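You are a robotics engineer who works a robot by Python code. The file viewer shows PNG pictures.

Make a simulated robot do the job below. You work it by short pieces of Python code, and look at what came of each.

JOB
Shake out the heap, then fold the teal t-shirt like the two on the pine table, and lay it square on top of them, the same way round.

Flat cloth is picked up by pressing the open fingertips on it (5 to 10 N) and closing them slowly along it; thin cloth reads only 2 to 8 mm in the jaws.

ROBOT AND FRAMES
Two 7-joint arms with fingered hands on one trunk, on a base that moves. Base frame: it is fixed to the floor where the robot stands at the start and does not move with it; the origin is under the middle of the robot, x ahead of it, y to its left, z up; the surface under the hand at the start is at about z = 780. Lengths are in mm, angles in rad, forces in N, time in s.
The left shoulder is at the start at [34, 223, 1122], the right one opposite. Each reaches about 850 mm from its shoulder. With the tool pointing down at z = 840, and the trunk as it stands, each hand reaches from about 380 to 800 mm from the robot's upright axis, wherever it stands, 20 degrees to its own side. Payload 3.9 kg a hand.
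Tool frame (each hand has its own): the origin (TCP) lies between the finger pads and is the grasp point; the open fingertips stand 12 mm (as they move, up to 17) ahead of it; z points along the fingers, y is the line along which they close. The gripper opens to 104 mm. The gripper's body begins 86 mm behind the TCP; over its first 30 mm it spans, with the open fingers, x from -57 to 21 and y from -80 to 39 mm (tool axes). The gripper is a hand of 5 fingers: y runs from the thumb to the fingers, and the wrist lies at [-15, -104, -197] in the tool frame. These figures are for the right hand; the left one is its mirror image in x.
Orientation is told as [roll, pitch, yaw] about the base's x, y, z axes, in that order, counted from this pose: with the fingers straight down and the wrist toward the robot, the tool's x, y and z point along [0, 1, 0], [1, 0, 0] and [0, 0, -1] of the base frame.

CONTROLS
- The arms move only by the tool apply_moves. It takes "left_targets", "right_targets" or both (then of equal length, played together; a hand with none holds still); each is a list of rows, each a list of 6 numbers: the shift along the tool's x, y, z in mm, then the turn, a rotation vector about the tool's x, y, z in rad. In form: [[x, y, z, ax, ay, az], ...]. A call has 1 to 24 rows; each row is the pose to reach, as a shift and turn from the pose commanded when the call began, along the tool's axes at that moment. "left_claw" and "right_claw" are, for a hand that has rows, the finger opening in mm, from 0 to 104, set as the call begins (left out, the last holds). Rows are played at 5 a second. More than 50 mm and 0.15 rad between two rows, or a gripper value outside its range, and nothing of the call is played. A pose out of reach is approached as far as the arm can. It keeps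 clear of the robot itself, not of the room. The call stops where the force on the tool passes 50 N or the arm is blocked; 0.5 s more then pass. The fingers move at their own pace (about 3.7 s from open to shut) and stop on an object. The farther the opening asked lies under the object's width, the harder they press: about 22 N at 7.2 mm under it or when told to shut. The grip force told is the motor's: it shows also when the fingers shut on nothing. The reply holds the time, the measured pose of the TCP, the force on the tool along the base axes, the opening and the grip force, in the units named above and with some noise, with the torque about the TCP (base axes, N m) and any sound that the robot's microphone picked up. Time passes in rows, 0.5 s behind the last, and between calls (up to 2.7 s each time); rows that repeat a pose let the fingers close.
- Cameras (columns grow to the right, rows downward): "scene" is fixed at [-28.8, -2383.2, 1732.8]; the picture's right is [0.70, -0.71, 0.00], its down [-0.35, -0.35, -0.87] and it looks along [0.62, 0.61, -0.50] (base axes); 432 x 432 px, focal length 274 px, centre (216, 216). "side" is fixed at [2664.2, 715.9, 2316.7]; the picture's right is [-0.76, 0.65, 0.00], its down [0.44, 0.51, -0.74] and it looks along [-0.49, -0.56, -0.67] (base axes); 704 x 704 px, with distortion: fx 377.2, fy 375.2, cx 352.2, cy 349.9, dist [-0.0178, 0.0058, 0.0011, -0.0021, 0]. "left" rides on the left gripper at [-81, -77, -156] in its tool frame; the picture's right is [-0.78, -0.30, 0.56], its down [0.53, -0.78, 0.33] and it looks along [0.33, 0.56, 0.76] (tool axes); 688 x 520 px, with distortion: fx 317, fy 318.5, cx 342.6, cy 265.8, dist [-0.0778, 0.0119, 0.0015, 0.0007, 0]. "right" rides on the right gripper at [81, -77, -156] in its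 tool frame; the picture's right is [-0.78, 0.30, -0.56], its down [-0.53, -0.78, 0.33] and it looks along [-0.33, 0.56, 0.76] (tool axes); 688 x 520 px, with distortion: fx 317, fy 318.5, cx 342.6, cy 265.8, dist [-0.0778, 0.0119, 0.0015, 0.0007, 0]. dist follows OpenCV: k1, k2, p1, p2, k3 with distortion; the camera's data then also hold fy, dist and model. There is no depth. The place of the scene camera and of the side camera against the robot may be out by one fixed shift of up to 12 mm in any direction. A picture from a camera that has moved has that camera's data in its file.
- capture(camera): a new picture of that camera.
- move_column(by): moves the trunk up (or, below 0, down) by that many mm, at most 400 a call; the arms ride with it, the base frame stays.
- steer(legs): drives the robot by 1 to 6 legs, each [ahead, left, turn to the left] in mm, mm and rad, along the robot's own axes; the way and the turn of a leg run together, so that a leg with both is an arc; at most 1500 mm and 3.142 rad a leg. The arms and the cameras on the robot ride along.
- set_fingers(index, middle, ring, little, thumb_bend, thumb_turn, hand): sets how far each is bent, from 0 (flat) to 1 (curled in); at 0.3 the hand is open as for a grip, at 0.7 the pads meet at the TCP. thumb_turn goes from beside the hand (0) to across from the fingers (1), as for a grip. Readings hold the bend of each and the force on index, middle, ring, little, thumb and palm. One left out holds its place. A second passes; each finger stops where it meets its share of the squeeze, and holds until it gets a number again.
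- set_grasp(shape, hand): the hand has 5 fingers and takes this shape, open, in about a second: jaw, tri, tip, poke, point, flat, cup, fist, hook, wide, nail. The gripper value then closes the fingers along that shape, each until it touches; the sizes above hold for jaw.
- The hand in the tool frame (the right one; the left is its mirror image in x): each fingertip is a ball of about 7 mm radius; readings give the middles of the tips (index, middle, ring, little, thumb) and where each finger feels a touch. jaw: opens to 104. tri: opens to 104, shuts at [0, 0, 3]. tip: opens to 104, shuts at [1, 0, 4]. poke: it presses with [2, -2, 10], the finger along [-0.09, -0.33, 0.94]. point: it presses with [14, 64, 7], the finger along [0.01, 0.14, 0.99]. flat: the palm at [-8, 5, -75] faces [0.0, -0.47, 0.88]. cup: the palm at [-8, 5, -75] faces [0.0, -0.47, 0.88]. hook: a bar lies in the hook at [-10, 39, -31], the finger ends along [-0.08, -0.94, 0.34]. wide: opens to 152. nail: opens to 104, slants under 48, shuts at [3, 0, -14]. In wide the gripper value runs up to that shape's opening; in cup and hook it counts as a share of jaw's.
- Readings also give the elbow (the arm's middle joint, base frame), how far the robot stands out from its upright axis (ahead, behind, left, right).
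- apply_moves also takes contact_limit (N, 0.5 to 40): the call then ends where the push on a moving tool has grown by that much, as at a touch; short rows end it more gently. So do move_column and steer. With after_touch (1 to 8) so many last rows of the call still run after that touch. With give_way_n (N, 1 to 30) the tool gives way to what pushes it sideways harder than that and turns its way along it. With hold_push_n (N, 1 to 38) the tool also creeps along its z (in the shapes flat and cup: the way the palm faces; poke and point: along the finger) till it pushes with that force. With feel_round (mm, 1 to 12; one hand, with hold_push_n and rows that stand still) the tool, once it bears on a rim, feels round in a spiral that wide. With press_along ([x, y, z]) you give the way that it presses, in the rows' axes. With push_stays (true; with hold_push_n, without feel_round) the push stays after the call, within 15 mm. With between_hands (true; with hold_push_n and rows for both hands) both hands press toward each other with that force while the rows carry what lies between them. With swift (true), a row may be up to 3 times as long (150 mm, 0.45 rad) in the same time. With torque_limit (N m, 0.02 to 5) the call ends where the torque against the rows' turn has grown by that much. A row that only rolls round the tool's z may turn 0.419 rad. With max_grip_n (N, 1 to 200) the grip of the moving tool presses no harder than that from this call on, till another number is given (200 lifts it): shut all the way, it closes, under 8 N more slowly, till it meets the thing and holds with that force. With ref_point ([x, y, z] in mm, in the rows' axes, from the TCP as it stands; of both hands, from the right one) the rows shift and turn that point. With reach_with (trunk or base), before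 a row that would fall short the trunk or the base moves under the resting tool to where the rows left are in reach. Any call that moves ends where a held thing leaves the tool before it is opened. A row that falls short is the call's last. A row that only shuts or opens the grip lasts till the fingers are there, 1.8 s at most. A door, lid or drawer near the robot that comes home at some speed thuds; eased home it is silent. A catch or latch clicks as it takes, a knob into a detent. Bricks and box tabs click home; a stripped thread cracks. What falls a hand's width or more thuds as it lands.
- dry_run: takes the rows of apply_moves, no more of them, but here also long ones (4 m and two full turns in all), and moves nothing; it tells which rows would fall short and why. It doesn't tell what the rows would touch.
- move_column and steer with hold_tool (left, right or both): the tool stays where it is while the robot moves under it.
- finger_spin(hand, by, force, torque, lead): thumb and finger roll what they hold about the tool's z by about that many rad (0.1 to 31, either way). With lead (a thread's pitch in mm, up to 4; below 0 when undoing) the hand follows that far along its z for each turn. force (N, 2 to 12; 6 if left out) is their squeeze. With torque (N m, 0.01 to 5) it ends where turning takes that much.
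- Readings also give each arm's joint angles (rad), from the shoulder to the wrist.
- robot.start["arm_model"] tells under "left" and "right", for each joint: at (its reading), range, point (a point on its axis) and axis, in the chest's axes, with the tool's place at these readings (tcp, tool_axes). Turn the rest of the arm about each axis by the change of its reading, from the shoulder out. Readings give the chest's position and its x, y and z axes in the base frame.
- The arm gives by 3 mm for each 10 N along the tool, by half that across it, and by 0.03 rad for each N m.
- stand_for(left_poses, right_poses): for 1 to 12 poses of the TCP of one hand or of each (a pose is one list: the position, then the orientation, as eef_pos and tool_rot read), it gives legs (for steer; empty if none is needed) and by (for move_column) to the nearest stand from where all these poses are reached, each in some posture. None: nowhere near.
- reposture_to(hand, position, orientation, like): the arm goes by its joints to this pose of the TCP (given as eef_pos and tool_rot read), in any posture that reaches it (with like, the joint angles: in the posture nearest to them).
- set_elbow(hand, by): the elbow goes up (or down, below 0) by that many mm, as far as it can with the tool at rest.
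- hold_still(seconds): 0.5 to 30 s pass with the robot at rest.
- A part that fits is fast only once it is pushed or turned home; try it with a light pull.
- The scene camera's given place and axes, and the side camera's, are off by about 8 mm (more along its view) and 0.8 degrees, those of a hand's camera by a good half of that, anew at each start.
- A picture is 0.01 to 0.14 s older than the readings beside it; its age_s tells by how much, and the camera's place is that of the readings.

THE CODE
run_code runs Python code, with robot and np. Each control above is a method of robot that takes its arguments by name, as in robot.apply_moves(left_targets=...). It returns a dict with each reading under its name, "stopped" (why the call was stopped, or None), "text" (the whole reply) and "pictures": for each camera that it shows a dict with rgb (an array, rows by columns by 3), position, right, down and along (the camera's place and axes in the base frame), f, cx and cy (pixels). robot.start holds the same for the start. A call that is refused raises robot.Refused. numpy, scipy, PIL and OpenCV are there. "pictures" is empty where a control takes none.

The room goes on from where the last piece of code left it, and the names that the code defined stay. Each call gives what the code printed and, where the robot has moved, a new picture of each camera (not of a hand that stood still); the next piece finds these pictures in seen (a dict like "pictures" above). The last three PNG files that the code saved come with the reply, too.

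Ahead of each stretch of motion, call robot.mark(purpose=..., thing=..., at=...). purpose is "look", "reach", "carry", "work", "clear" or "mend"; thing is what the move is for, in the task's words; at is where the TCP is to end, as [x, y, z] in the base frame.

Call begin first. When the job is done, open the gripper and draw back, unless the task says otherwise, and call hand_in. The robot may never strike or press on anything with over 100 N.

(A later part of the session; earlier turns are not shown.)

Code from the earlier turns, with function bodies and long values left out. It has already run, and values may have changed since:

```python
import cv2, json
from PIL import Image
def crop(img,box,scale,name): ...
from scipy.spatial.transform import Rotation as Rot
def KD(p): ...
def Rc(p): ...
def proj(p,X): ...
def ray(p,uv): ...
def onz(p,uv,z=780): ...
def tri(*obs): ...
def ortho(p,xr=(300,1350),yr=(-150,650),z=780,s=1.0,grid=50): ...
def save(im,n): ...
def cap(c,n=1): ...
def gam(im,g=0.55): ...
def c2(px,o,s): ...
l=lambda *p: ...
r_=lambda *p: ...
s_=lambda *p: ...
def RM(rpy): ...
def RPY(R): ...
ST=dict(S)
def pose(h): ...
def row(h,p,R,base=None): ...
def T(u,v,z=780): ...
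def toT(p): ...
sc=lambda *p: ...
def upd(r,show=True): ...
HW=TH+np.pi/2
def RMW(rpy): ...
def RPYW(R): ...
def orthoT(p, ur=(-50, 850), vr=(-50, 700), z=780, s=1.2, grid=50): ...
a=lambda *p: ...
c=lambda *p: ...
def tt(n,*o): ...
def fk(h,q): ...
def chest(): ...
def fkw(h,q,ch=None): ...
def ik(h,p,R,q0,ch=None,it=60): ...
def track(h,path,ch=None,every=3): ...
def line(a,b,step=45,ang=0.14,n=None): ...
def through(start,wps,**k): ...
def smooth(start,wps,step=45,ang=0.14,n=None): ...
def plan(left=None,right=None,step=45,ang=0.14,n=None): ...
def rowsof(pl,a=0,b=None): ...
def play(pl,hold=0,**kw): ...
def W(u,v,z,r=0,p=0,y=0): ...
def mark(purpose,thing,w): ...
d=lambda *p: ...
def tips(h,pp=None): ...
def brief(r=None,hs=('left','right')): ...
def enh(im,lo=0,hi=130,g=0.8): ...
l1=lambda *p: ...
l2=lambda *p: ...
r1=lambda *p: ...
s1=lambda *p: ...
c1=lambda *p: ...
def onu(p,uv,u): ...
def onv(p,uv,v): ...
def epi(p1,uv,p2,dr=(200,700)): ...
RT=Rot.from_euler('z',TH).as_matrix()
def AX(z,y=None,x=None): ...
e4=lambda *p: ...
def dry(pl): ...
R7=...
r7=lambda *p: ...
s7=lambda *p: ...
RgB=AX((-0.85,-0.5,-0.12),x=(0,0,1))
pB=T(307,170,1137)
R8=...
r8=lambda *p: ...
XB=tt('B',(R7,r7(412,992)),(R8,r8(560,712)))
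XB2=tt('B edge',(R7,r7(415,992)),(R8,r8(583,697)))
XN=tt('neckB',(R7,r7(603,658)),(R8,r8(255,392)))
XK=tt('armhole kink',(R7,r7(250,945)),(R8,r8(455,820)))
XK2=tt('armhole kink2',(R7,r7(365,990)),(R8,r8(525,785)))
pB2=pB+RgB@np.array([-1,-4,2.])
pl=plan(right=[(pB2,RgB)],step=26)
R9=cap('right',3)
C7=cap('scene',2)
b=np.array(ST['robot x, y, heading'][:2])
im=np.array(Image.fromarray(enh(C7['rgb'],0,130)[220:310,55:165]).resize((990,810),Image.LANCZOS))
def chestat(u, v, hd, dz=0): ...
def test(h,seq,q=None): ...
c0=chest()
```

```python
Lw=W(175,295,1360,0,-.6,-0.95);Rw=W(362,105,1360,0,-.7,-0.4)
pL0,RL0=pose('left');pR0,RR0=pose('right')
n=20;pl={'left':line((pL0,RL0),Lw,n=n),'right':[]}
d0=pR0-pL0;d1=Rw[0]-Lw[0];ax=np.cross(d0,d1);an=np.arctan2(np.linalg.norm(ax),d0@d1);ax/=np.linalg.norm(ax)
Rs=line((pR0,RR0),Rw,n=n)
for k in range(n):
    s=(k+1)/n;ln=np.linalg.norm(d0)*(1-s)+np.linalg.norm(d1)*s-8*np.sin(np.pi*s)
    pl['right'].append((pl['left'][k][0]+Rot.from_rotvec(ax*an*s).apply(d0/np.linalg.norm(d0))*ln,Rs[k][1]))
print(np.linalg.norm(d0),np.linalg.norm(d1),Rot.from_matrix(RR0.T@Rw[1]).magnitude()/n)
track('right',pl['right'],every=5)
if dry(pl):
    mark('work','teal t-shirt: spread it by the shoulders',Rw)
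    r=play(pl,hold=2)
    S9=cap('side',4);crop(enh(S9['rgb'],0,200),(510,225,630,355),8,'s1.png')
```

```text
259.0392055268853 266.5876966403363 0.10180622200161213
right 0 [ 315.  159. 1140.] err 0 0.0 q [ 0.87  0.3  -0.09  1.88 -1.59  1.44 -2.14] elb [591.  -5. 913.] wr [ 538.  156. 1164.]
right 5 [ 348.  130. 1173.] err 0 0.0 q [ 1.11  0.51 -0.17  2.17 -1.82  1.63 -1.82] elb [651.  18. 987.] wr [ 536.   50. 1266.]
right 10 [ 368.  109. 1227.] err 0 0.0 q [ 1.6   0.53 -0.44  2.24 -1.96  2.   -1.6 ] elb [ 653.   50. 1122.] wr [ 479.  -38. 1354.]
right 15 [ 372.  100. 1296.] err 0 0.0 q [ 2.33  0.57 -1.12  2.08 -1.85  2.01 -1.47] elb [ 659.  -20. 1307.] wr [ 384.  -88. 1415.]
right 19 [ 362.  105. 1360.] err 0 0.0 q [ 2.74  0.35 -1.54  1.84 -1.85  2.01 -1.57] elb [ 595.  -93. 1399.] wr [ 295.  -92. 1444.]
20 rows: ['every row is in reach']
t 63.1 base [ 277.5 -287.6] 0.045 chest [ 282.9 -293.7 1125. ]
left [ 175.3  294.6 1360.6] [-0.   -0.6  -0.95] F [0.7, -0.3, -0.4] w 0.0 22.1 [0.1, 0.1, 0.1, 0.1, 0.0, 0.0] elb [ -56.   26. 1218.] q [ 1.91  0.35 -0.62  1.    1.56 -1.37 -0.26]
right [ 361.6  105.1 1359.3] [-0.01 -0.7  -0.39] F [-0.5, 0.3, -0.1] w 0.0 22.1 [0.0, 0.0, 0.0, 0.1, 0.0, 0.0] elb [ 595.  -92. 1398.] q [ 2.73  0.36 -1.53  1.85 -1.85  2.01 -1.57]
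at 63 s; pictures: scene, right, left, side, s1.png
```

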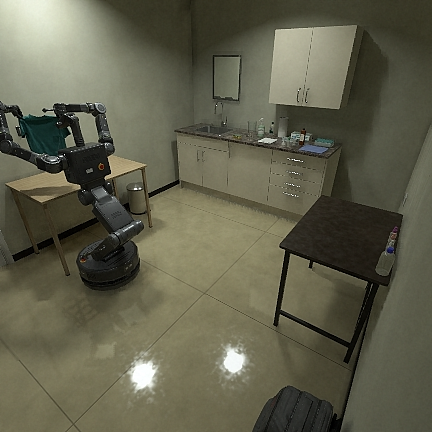

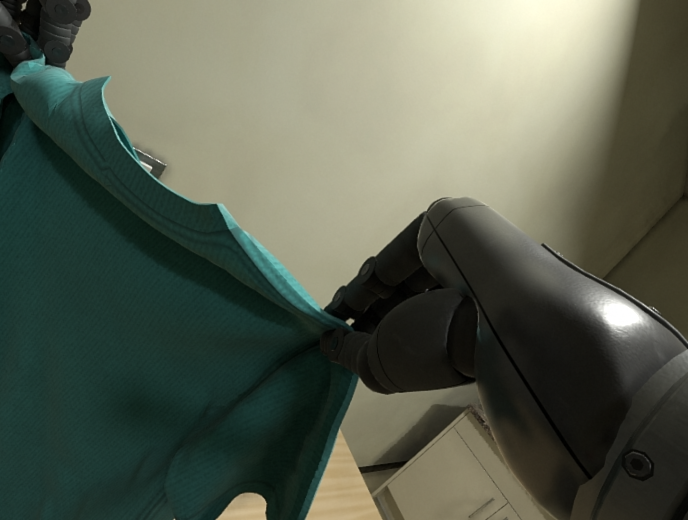

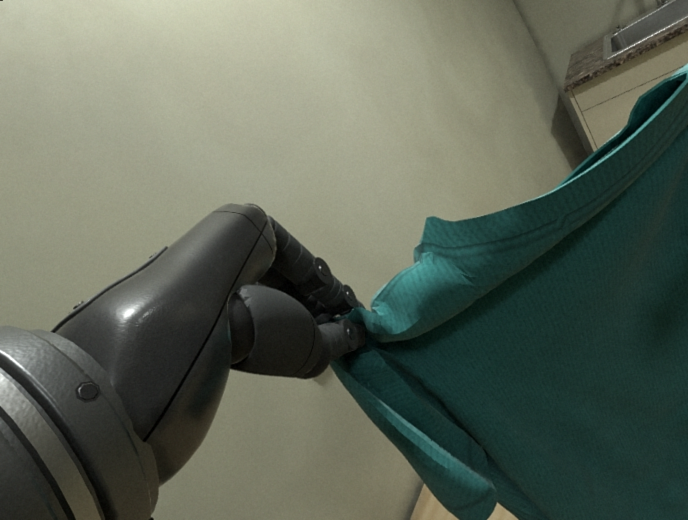

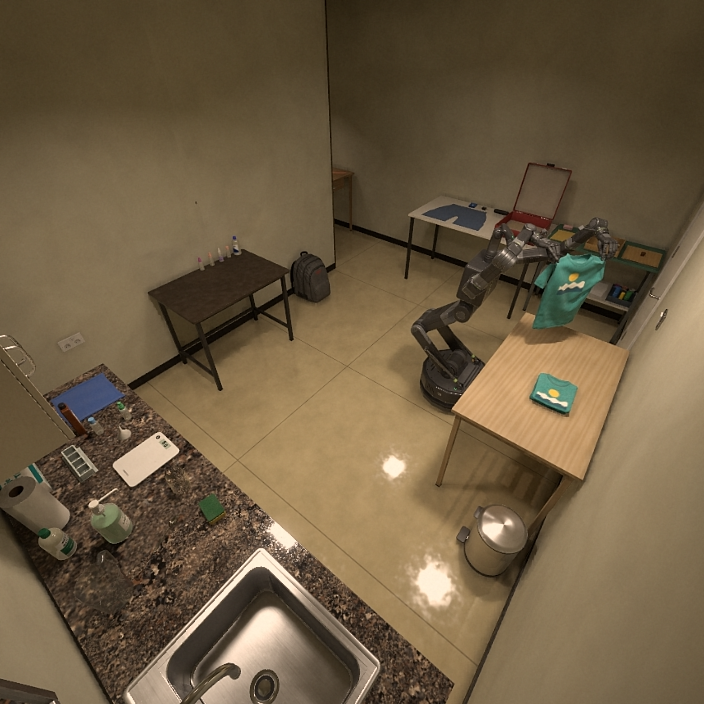

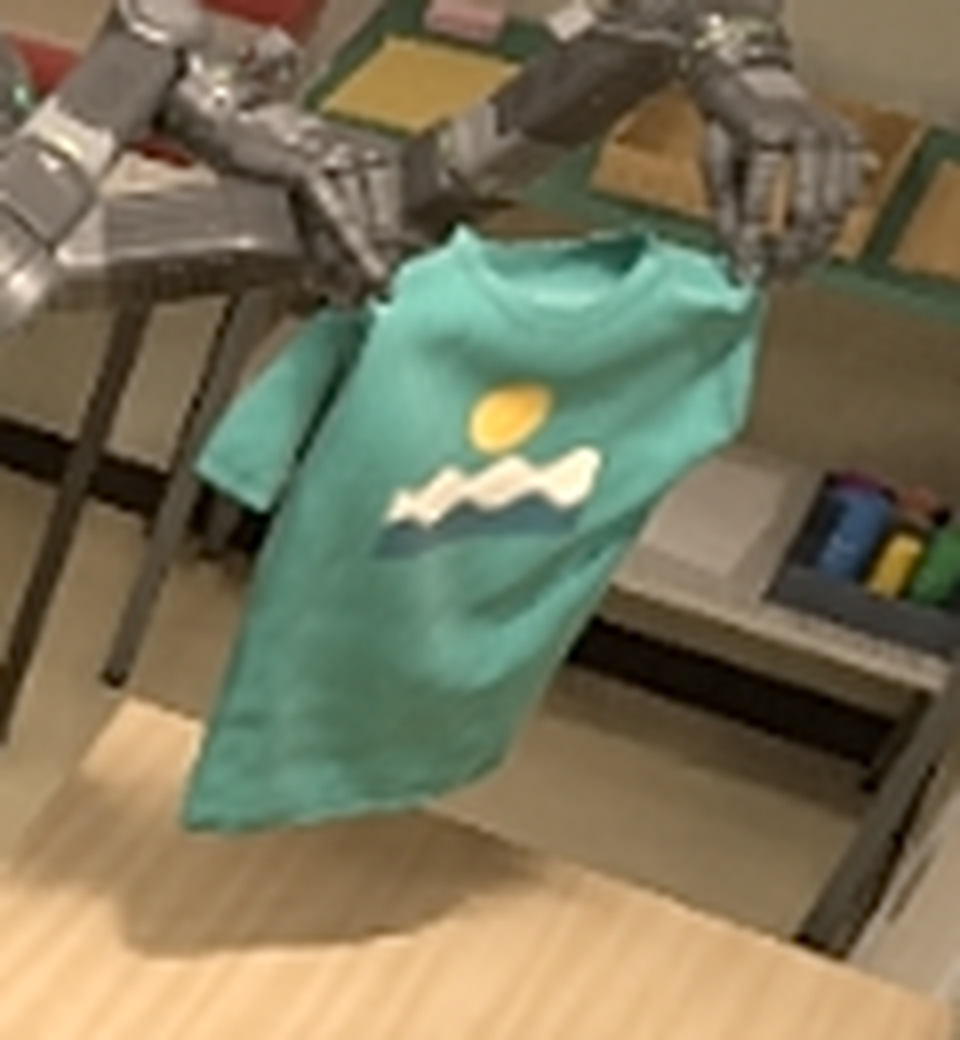

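```python
nn=RT@np.array([0.71,0.70,0]);ee=RT@np.array([0.70,-0.71,0]);zz=np.array([0,0,1.])
offs=[(35,20),(-20,-45),(45,25),(-20,-45),(45,25),(0,-30),(5,-20),(5,-20),(5,-20)]
pl={'left':[(Lw[0]-3*ee+a_*nn+b_*zz,Lw[1]) for a_,b_ in offs],'right':[(Rw[0]+3*ee+a_*nn+b_*zz,Rw[1]) for a_,b_ in offs]}
if dry(pl):
    mark('work','shake out the teal t-shirt',pl['right'][-1])
    r=play(pl,swift=True)
    S9=cap('side',4);crop(enh(S9['rgb'],0,200),(510,225,630,355),8,'s1.png')
```

```text
9 rows: ['every row is in reach']
t 67.4 base [ 277.5 -287.6] 0.045 chest [ 282.6 -293.8 1125.2]
left [ 176.1  300.5 1339.4] [ 0.   -0.6  -0.95] F [0.5, -0.2, -0.1] w 0.0 21.8 [0.0, 0.0, 0.1, 0.0, 0.1, 0.0] elb [ -57.   33. 1199.] q [ 1.85  0.35 -0.58  1.05  1.52 -1.37 -0.26]
right [ 367.8  106.3 1340. ] [ 0.   -0.69 -0.4 ] F [-0.8, 0.8, -0.1] w 0.0 22.0 [0.1, 0.1, 0.1, 0.0, 0.0, 0.1] elb [ 604. -113. 1406.] q [ 2.8   0.39 -1.65  1.92 -1.78  1.92 -1.49]
at 68 s; pictures: scene, right, left, side, s1.png
```

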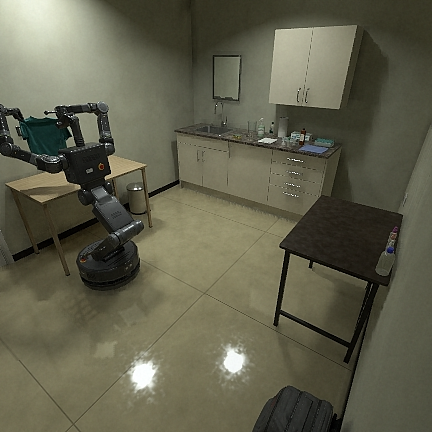

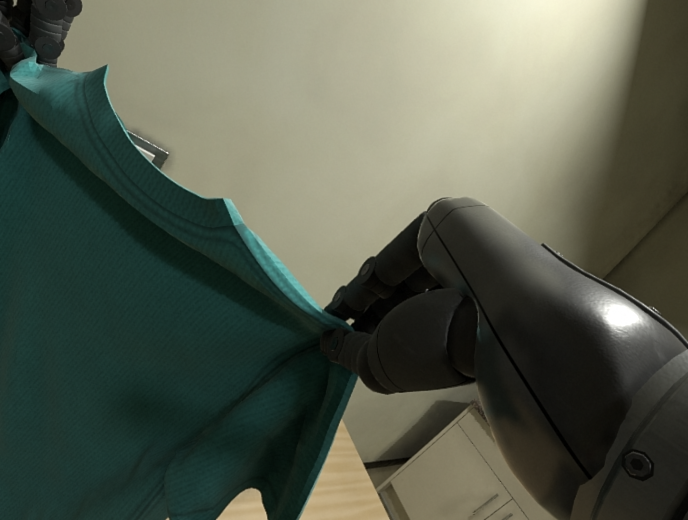

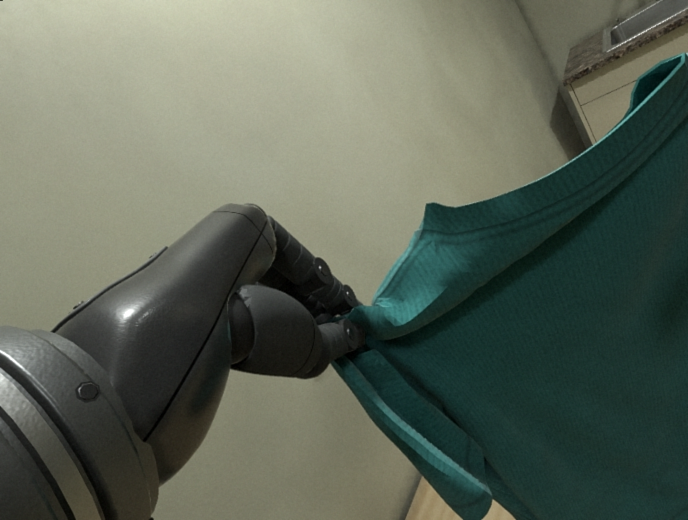

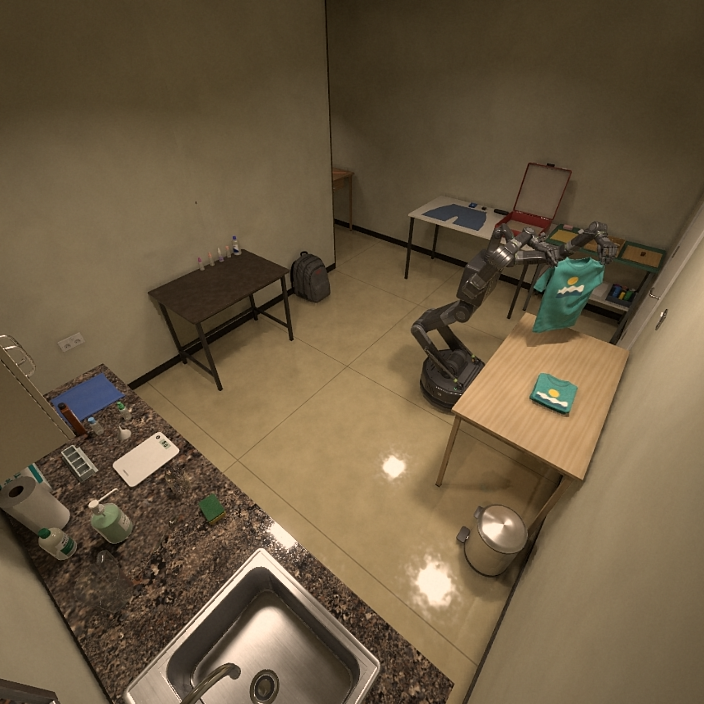

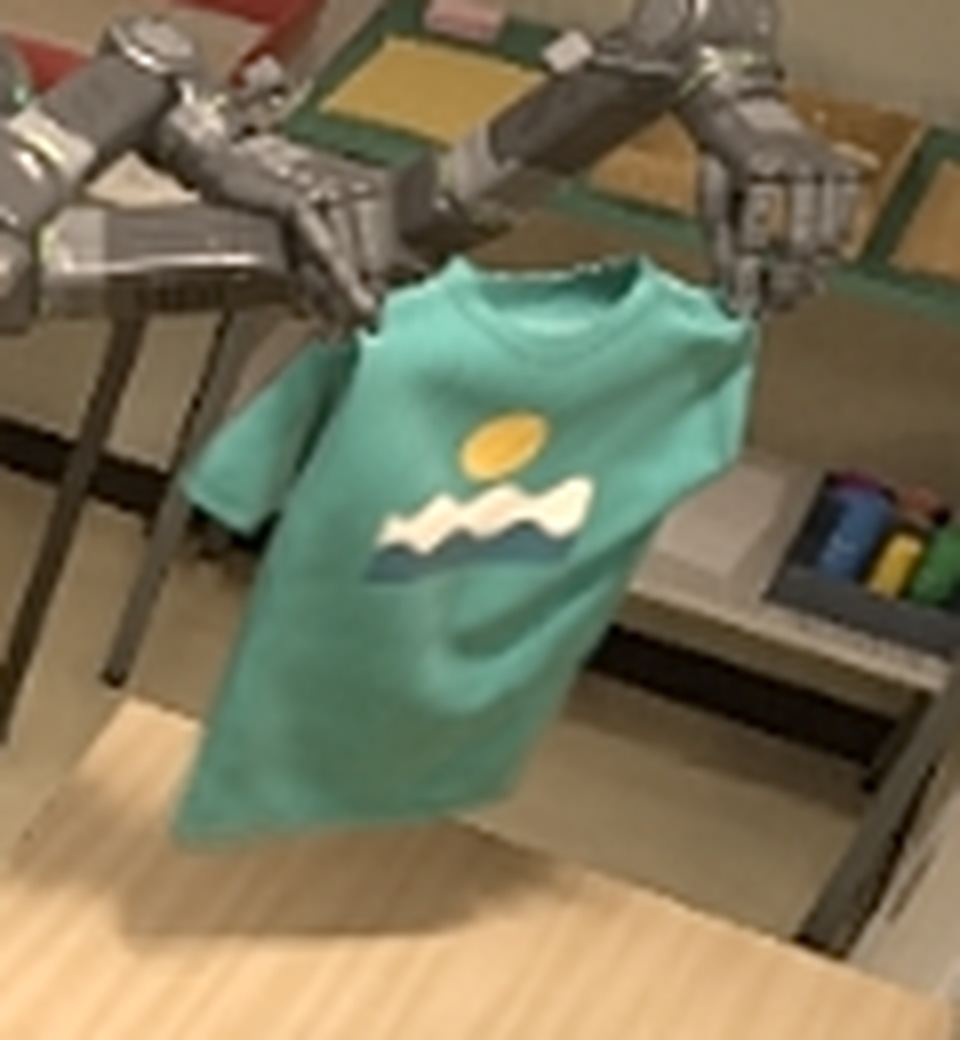

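```python
S9=cap('side',8);s9=lambda *p:c2(p,(510,225),8)
def onplane(p,uv,X0,n):
    d=ray(p,uv)[0];return p['position']+d*((X0-p['position'])@n)/(d@n)
mid=(pose('left')[0]+pose('right')[0])/2
for nme,q in [('hemB',(175,842)),('hemA',(510,798)),('hem mid',(340,830)),('neckB',(455,257)),('neckA',(640,257)),('pinchB',(368,340)),('pinchA',(750,325)),('sun',(503,447)),('print low',(470,565))]:
    X=onplane(S9,s9(*q),mid,nn);print(nme,round((X-mid)@ee),round(X[2]-mid[2]))
print(((proj(S9,np.array([pose('right')[0],pose('left')[0]]))-[510,225]+.5)*8).round())
crop(enh(S9['rgb'],0,200),(510,225,630,355),8,'s1.png')
```

```text
hemB 124 -445
hemA -135 -422
hem mid -7 -443
neckB 94 43
neckA -37 37
pinchB 131 -16
pinchA -140 -18
sun 0 -106
print low -15 -203
[[370. 318.]
 [756. 301.]]
at 71 s; pictures: s1.png
```

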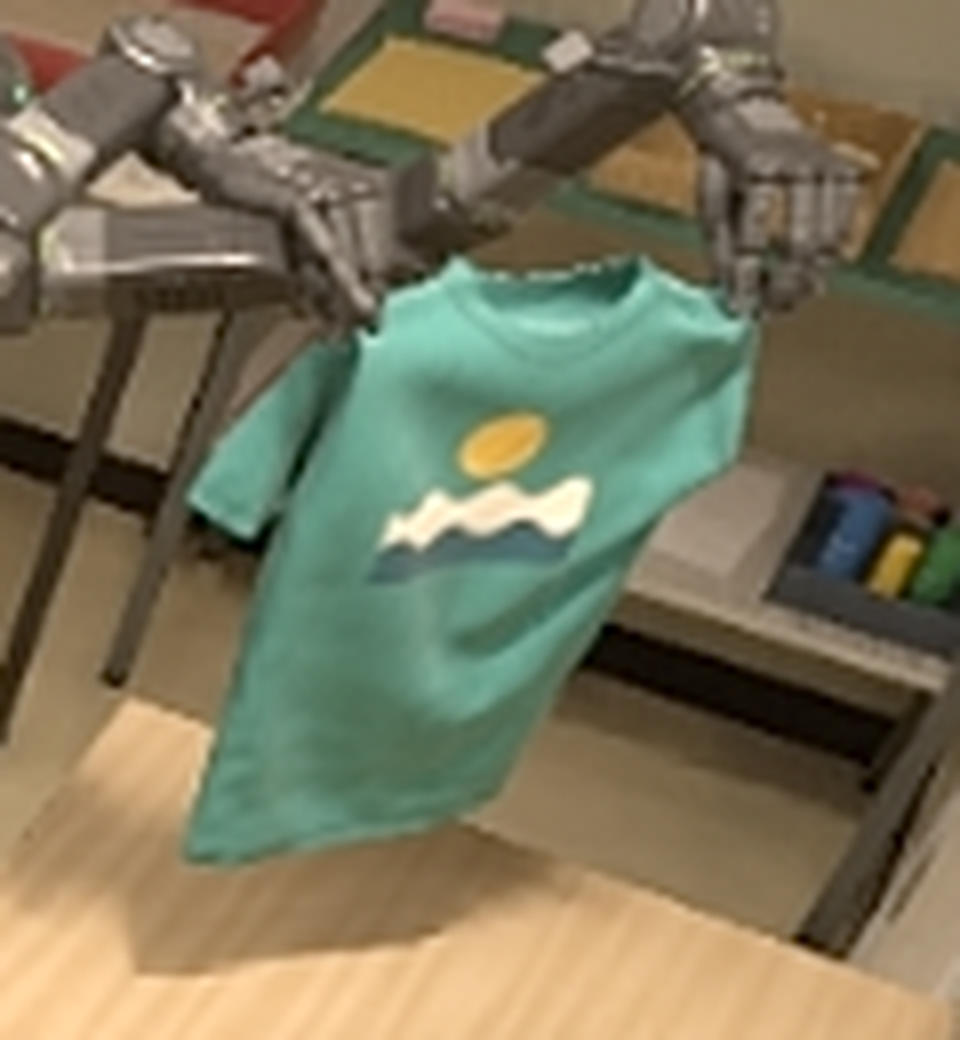

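```python
def tobase(w,u,v,hd):
    # pose w as seen from a base at (u,v,hd), put into the place of the base as it stands now
    b=ST['robot x, y, heading'];Rz=Rot.from_euler('z',b[2]-HW-hd).as_matrix()
    return (np.r_[b[0],b[1],0]+Rz@(w[0]-T(u,v,0)),Rz@w[1])
def leg_to(u,v,hd):
    b=ST['robot x, y, heading'];d=T(u,v)[:2]-np.array(b[:2]);dth=HW+hd-b[2];a_=b[2]+dth/2
    k=1 if abs(dth)<1e-4 else (dth/2)/np.sin(dth/2)
    return [float(k*(d@[np.cos(a_),np.sin(a_)])),float(k*(d@[-np.sin(a_),np.cos(a_)])),float(dth)]
B1=(-90,-305,-0.45);B2=(275,-275,-0.45)
Ls=[W(-35,372,1230,0,-.4,-1.2),W(-25,372,1050,0,-.2,-1.3),W(35,372,920,0,0,-1.3)]
Rs=[W(-35,100,1230,0,-.5,-.65),W(-25,100,1050,0,-.25,-.85),W(35,100,920,0,0,-1.0)]
Le=W(470,388,797,0,.25,-1.35);Re=W(470,116,797,0,.25,-1.15)
pl=plan(left=[tobase(w,*B1) for w in Ls]+[tobase(Le,*B2)],right=[tobase(w,*B1) for w in Rs]+[tobase(Re,*B2)])
dry(pl);track('left',pl['left'],every=5);track('right',pl['right'],every=5)
print(leg_to(*B1))
```

```text
17 rows: ['left hand would fall short: row 17 (row 17: the arm is stretched; short by 14.0 mm and 0.017 rad; the last pose is in reach with the trunk moved by -150.0 mm; with reach_with the robot looks for a place from which the rows are in reach)']
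left 0 [ 138.  308. 1330.] err 0 0.0 q [ 1.84  0.41 -0.58  1.02  1.52 -1.41 -0.31] elb [ -72.   26. 1196.] wr [ -26.  201. 1440.]
left 5 [   4.  335. 1206.] err 0 0.0 q [ 1.67  0.62 -0.62  1.06  1.46 -1.46 -0.39] elb [-132.   -0. 1144.] wr [-118.  218. 1353.]
left 10 [  24.  345. 1007.] err 0 0.0 q [ 1.37  0.61 -0.72  1.13  1.41 -1.36 -0.51] elb [-129.   -4. 1060.] wr [ -81.  266. 1188.]
left 15 [113. 383. 831.] err 0 0.0 q [ 1.38  0.17 -0.95  0.52  1.23 -1.23 -0.68] elb [   7.   50. 1047.] wr [  53.  349. 1044.]
left 16 [134. 388. 797.] err 12 0.01 q [ 1.47 -0.07 -1.01  0.03  1.29 -1.14 -0.89] elb [  46.   54. 1049.] wr [  86.  353. 1013.]
right 0 [ 324.  104. 1336.] err 0 0.0 q [ 2.79  0.27 -1.63  1.83 -1.75  1.91 -1.46] elb [ 567. -105. 1412.] wr [ 265.  -92. 1425.]
right 5 [ 136.   95. 1243.] err 0 0.0 q [ 2.63 -0.18 -1.59  1.53 -1.72  1.78 -1.33] elb [ 419.  -70. 1386.] wr [ 118.  -93. 1363.]
right 10 [ 147.  102. 1026.] err 0 0.0 q [ 2.27 -0.26 -1.79  1.66 -1.65  1.71 -0.9 ] elb [ 390.    6. 1300.] wr [ 108.  -36. 1198.]
right 15 [241. 144. 834.] err 0 0.0 q [ 1.88  0.03 -2.06  1.72 -1.76  1.39 -0.77] elb [ 482.   75. 1188.] wr [ 214.   78. 1046.]
right 16 [263. 149. 797.] err 0 0.0 q [ 1.81  0.1  -2.1   1.7  -1.79  1.31 -0.78] elb [ 506.   80. 1163.] wr [ 243.   98. 1014.]
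[-91.90057256375877, 360.16401954357514, -0.4952036732051033]
at 72 s; pictures: scene, side
```

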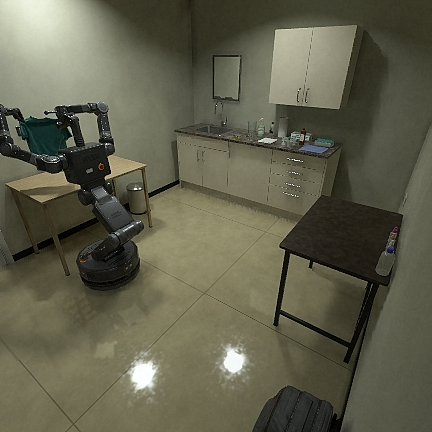

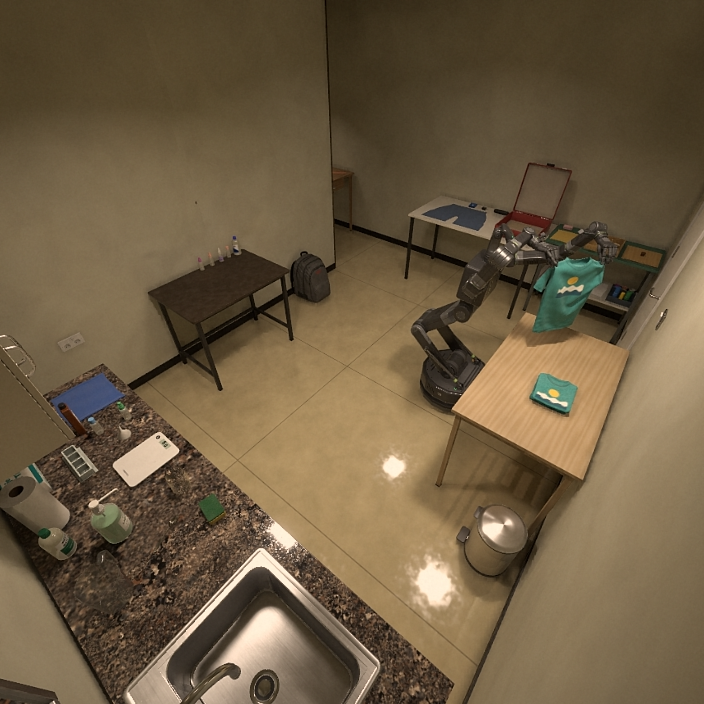

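```python
B1=(-90,-300,-0.45)
mark('carry','teal t-shirt, to lay it flat on the pine table',W(470,100,797))
r=upd(robot.steer(legs=[leg_to(*B1)]))
pl=plan(left=[W(-15,355,1335,0,-.5,-1.15),W(-45,372,1200,0,-.35,-1.25)],right=[W(-5,85,1335,0,-.6,-.65),W(-45,100,1200,0,-.45,-.7)],step=30)
print([round(np.linalg.norm(a_[0]-b_[0])) for a_,b_ in zip(pl['left'],pl['right'])])
```

```text
t 74.6 base [ -85.  -299.8] -0.463 chest [ -88.4 -303.2 1125.2]
left [ 105.3  268.4 1339.5] [-0.   -0.6  -1.45] F [0.2, -0.6, -0.6] w 0.0 22.2 [0.0, 0.0, 0.0, 0.0, 0.0, 0.0] elb [-228.  146. 1199.] q [ 1.85  0.35 -0.58  1.05  1.52 -1.37 -0.26]
right [ 179.2    5.9 1340.2] [-0.  -0.7 -0.9] F [-0.3, 0.7, -0.3] w 0.0 21.8 [0.0, 0.0, 0.1, 0.0, 0.1, 0.0] elb [ 280. -300. 1406.] q [ 2.81  0.39 -1.65  1.92 -1.78  1.92 -1.49]
[274, 275, 276, 278, 279, 281, 278, 275, 274, 273, 272, 272]
at 75 s; pictures: scene, right, left, side
```

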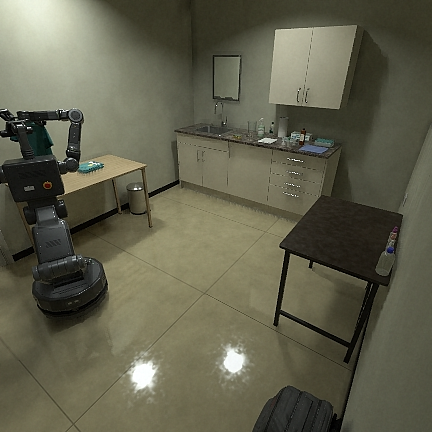

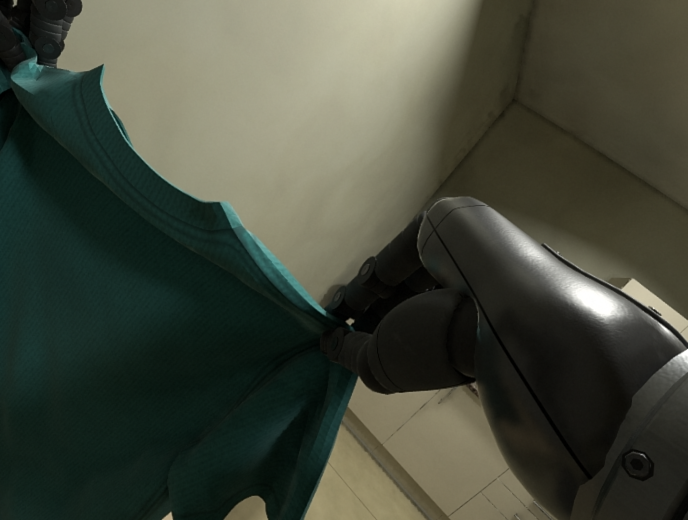

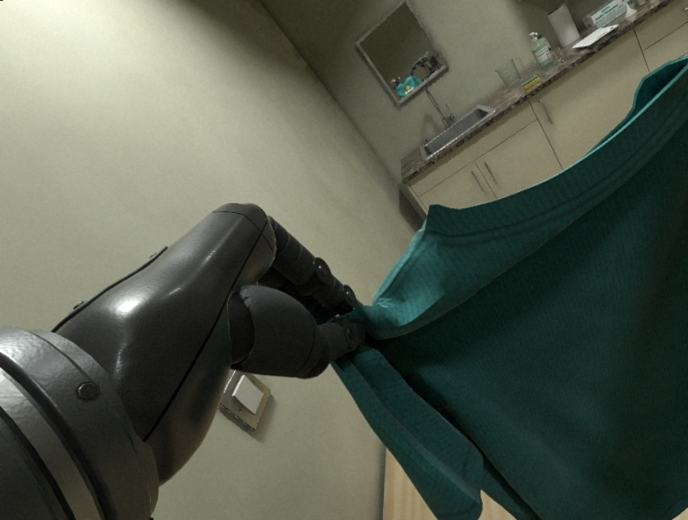

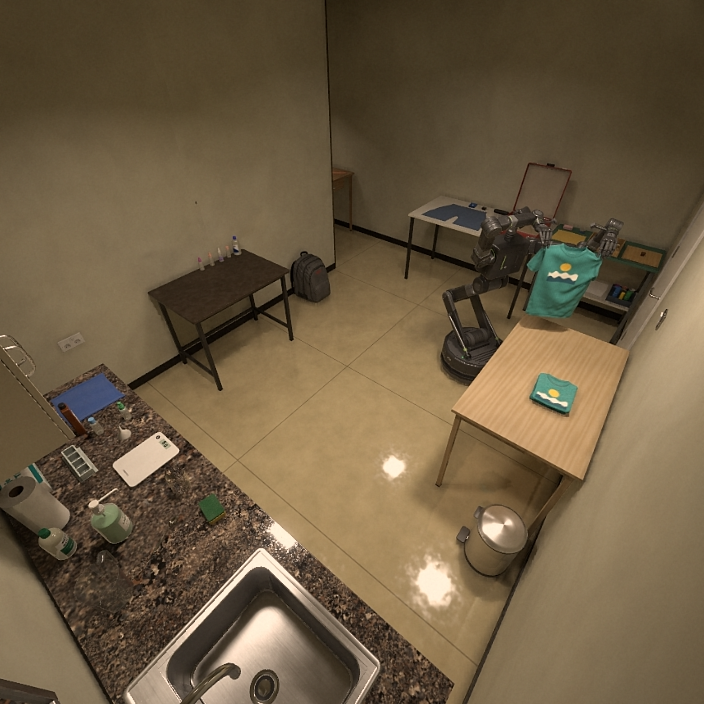

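```python
def span(pl,s):
    n=len(pl['left']);s0=np.linalg.norm(pose('left')[0]-pose('right')[0])
    for k in range(n):
        (a_,Ra),(b_,Rb)=pl['left'][k],pl['right'][k];m=(a_+b_)/2;d=(a_-b_)/np.linalg.norm(a_-b_)
        sk=s0+(s-s0)*min(1,(k+1)/max(1,n/2))
        pl['left'][k]=(m+d*sk/2,Ra);pl['right'][k]=(m-d*sk/2,Rb)
    return pl
pl=span(plan(left=[W(-20,350,1325,0,-.5,-1.25),W(-60,374,1210,0,-.35,-1.25),W(-35,374,1060,0,-.2,-1.3),W(35,374,920,0,0,-1.3)],
             right=[W(-5,80,1325,0,-.6,-.65),W(-60,100,1210,0,-.45,-.7),W(-35,100,1060,0,-.25,-.85),W(35,100,920,0,0,-1.0)],step=27),274)
if dry(pl):
    mark('carry','teal t-shirt, to lay it flat on the pine table',pl['right'][-1])
    r=play(pl)
    S9=cap('side',2);crop(enh(S9['rgb'],0,200),(500,250,640,380),7,'s1.png')
```

```text
24 rows: ["right hand would fall short: row 15, 16, 17, 18, 19, 20, 21, 22, 23 (row 15: the arm would meet the robot's body; short by 27.0 mm and 0.035 rad; another posture of the arm reaches the last pose; with reach_with the robot looks for a place from which the rows are in reach)"]
at 77 s; pictures: scene, side
```

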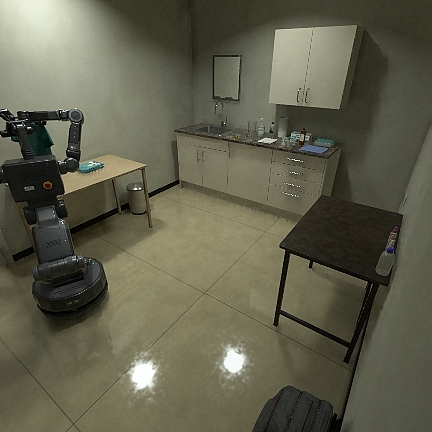

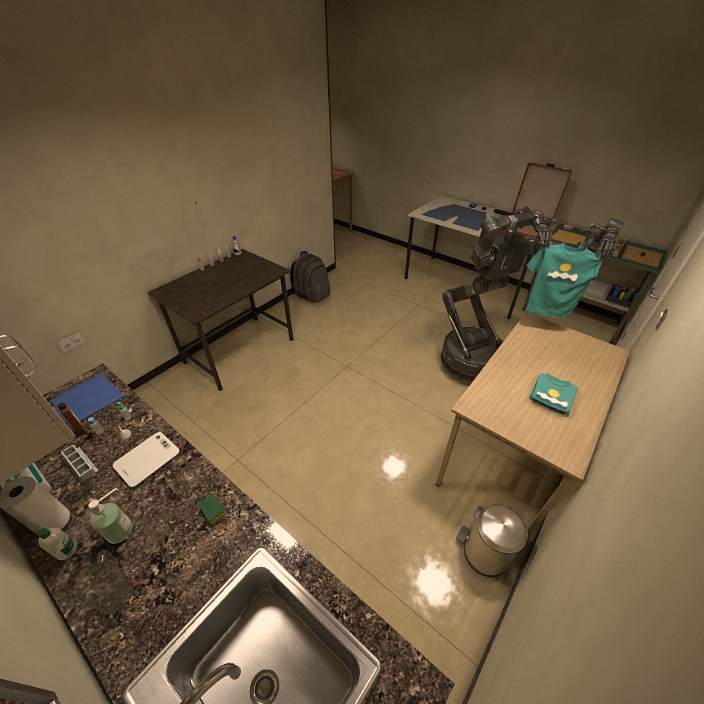

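```python
pl=span(plan(left=[W(-20,350,1325,0,-.5,-1.25),W(-55,379,1210,0,-.35,-1.25),W(-25,379,1060,0,-.2,-1.3),W(45,379,920,0,0,-1.3)],
             right=[W(-5,80,1325,0,-.55,-.5),W(-55,105,1210,0,-.35,-.35),W(-25,105,1060,0,-.15,-.5),W(45,105,920,0,0,-.85)],step=27.5),274)
if dry(pl):
    mark('carry','teal t-shirt, to lay it flat on the pine table',pl['right'][-1])
    r=play(pl)
    S9=cap('side',2);crop(enh(S9['rgb'],0,200),(500,250,640,380),7,'s1.png')
```

```text
24 rows: ['every row is in reach']
t 82.1 base [ -85.1 -299.8] -0.463 chest [ -87.6 -301.2 1123.9]
left [ 45.9 378.9 919.5] [ 0.   0.  -1.3] F [0.1, -0.5, -0.6] w 0.0 21.4 [0.0, 0.0, 0.0, 0.0, 0.1, 0.1] elb [-258.  148. 1039.] q [ 1.34  0.45 -0.83  1.    1.28 -1.3  -0.49]
right [ 45.  105.3 919.2] [-0.   -0.   -0.85] F [-0.2, 1.1, -0.1] w 0.0 21.8 [0.0, 0.0, 0.0, 0.0, 0.0, 0.1] elb [ 255.  -72. 1189.] q [ 1.88  0.   -1.78  1.82 -1.94  1.7  -0.95]
at 82 s; pictures: scene, right, left, side, s1.png
```

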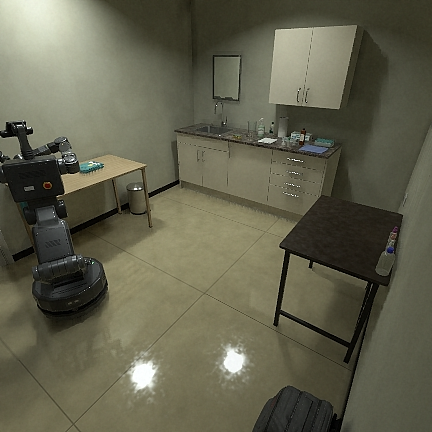

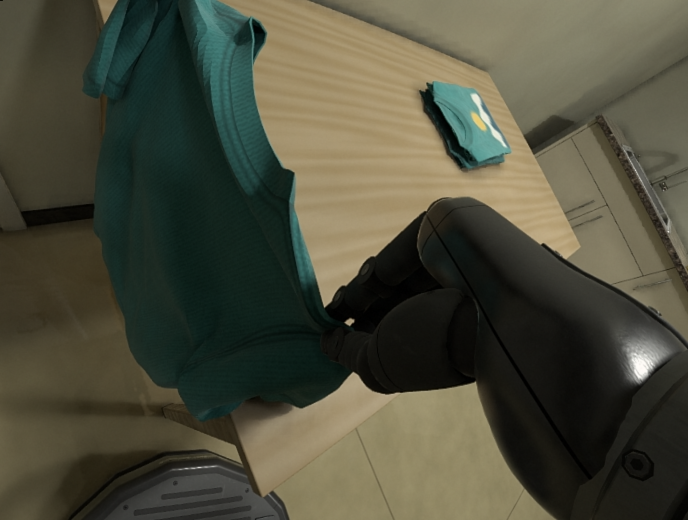

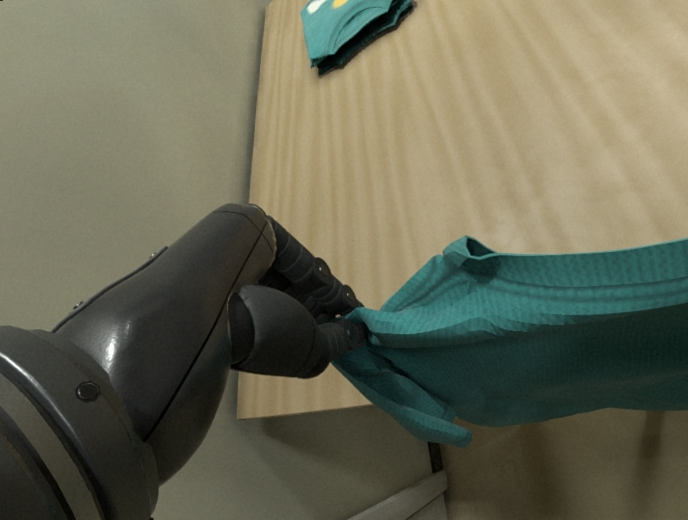

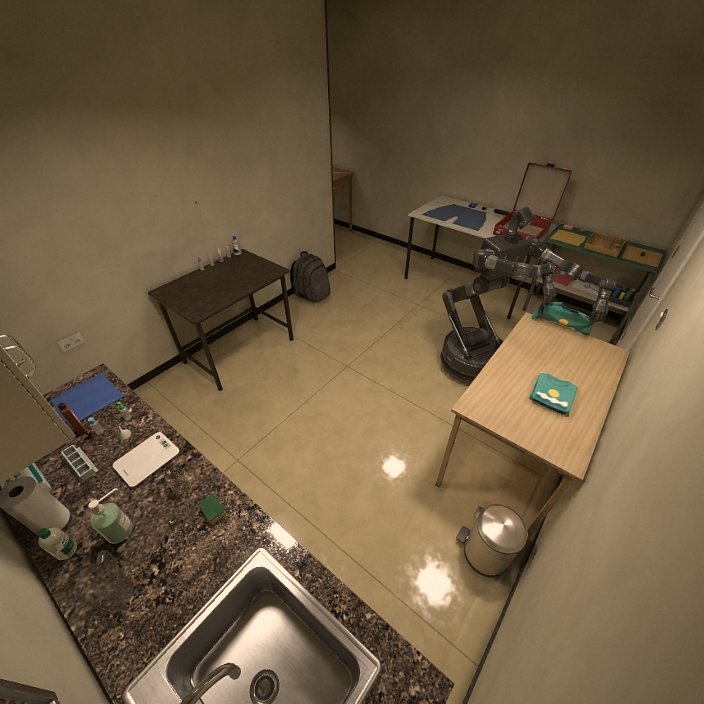

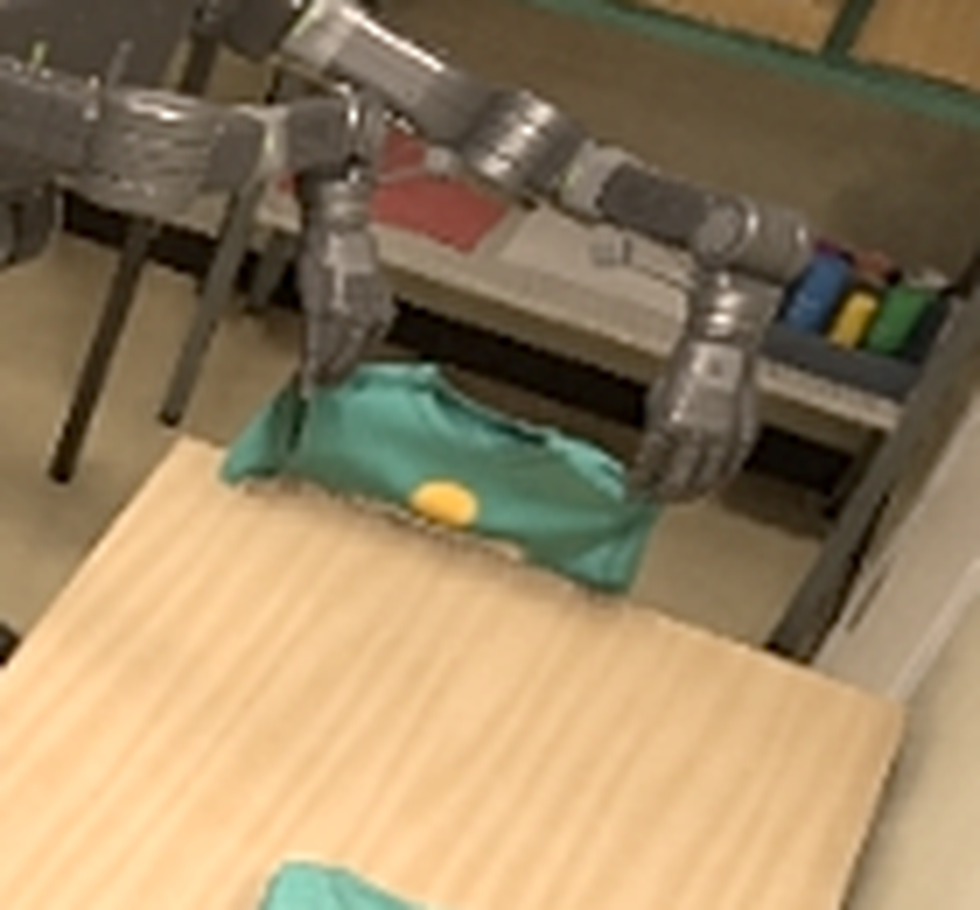

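```python
B2=(325,-300,-0.463)
Lw=[W(50,379,850,0,0.05,-1.3)];Rw=[W(50,105,850,0,0.05,-.95)]
Le=W(478,379,797,0,.15,-1.3);Re=W(478,105,797,0,.15,-1.05)
pl=plan(left=Lw+[tobase(Le,*B2)],right=Rw+[tobase(Re,*B2)],step=20)
if dry(pl):
    track('left',pl['left'],every=50)
    mark('carry','teal t-shirt, to lay it flat on the pine table',Re)
    r=play(plan(left=Lw,right=Rw,step=24))
    r=upd(robot.steer(legs=[leg_to(*B2)]))
    S9=cap('side',2);crop(enh(S9['rgb'],0,200),(490,270,640,420),7,'s1.png')
```

```text
7 rows: ['every row is in reach']
left 0 [ 46. 379. 902.] err 0 0.0 q [ 1.31  0.44 -0.84  0.97  1.28 -1.28 -0.52] elb [-254.  147. 1032.] wr [ -56.  366. 1100.]
left 6 [ 68. 379. 797.] err 0 0.0 q [ 1.29  0.25 -0.92  0.61  1.22 -1.17 -0.65] elb [-192.  134. 1018.] wr [  -7.  374. 1008.]
t 85.2 base [ -85.1 -299.8] -0.463 chest [ -87.9 -301.4 1123.8]
left [ 49.4 379.1 850.3] [-0.    0.05 -1.3 ] F [-0.1, -0.8, -0.5] w 0.0 22.2 [0.1, 0.0, 0.0, 0.1, 0.0, 0.0] elb [-244.  140. 1015.] q [ 1.26  0.4  -0.86  0.91  1.25 -1.22 -0.56]
right [ 50.5 105.3 851.3] [ 0.    0.05 -0.95] F [-0.5, 0.8, 0.1] w 0.0 22.0 [0.1, 0.1, 0.1, 0.1, 0.0, 0.0] elb [ 254.  -65. 1146.] q [ 1.75 -0.01 -1.87  1.75 -1.99  1.65 -0.85]
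t 88.2 base [ 330.  -298.1] -0.457 chest [ 325.  -299.8 1123.8]
left [458.5 381.5 850.5] [-0.    0.05 -1.3 ] F [0.0, -0.7, -0.4] w 0.0 21.7 [0.0, 0.0, 0.0, 0.1, 0.0, 0.0] elb [ 165.  141. 1015.] q [ 1.26  0.4  -0.86  0.9   1.25 -1.22 -0.56]
right [461.2 107.9 851.2] [ 0.    0.05 -0.94] F [0.0, 1.2, 0.1] w 0.0 21.8 [0.1, 0.0, 0.0, 0.0, 0.1, 0.0] elb [ 665.  -61. 1146.] q [ 1.75 -0.01 -1.87  1.75 -1.99  1.65 -0.85]
at 88 s; pictures: scene, right, left, side, s1.png
```

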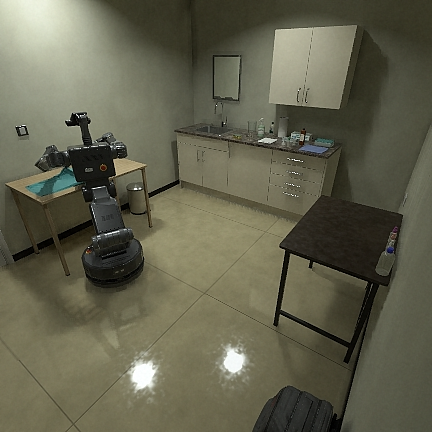

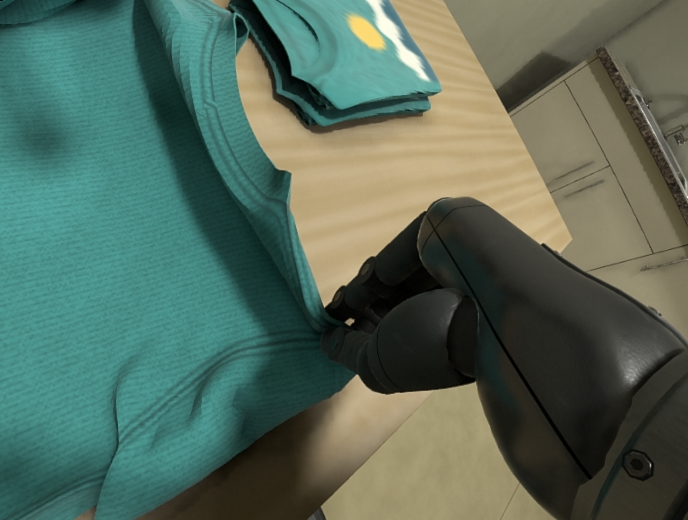

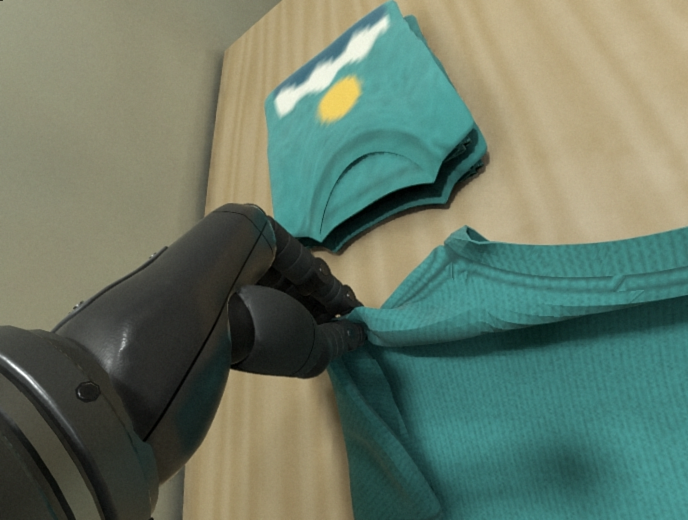

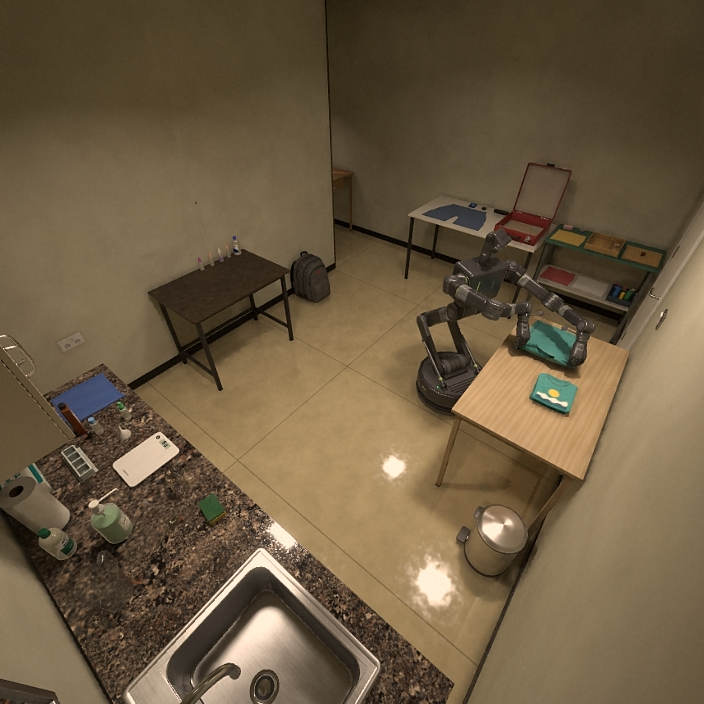

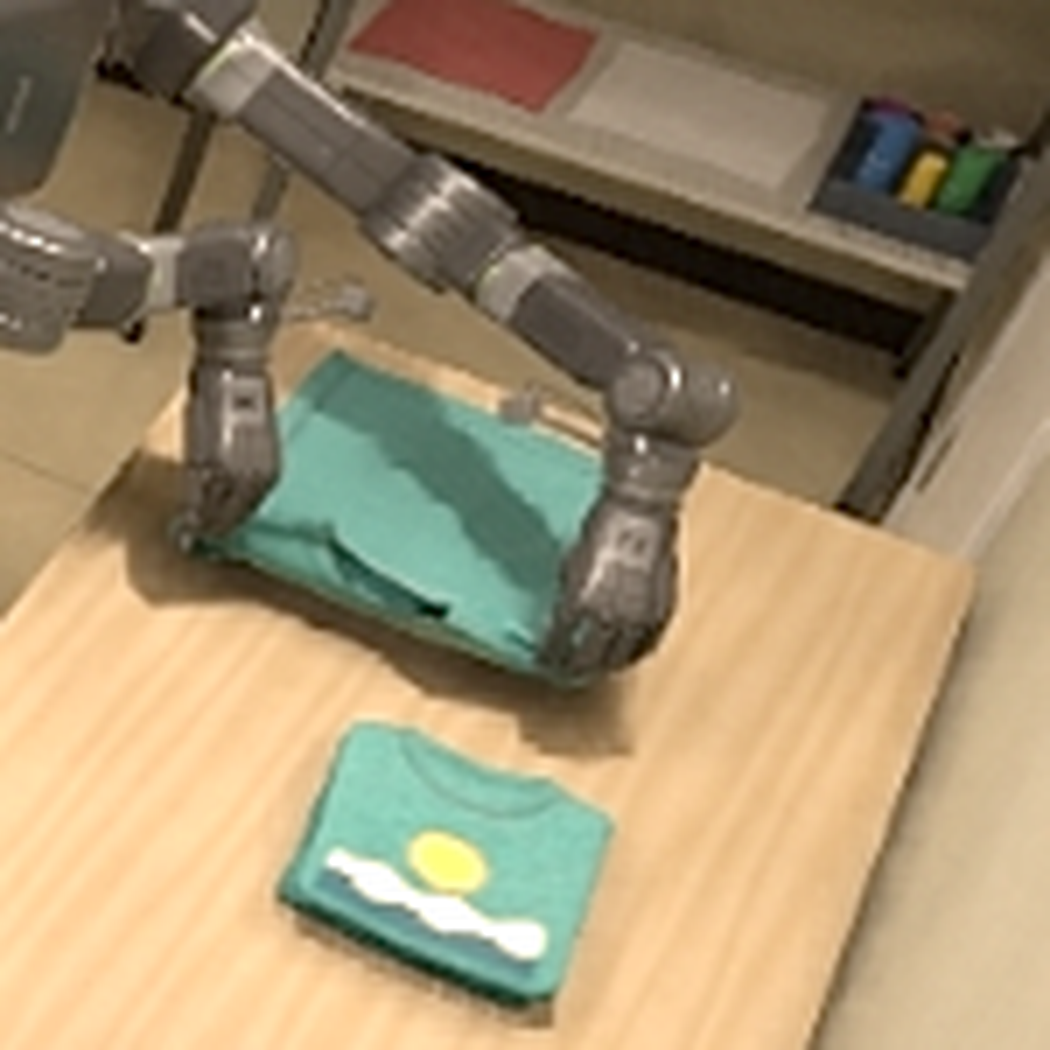

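```python
PA={c:cap(c,5) for c in ['left','right','side']}
crop(gam(PA['left']['rgb'],.7),(250,0,510,270),4,'l1.png')
crop(gam(PA['right']['rgb'],.7),(215,0,455,145),5,'r1.png')
save(orthoT(PA['side'],z=783,s=1.1),'o.png')
```

```text
at 88 s; pictures: l1.png, r1.png, o.png
```

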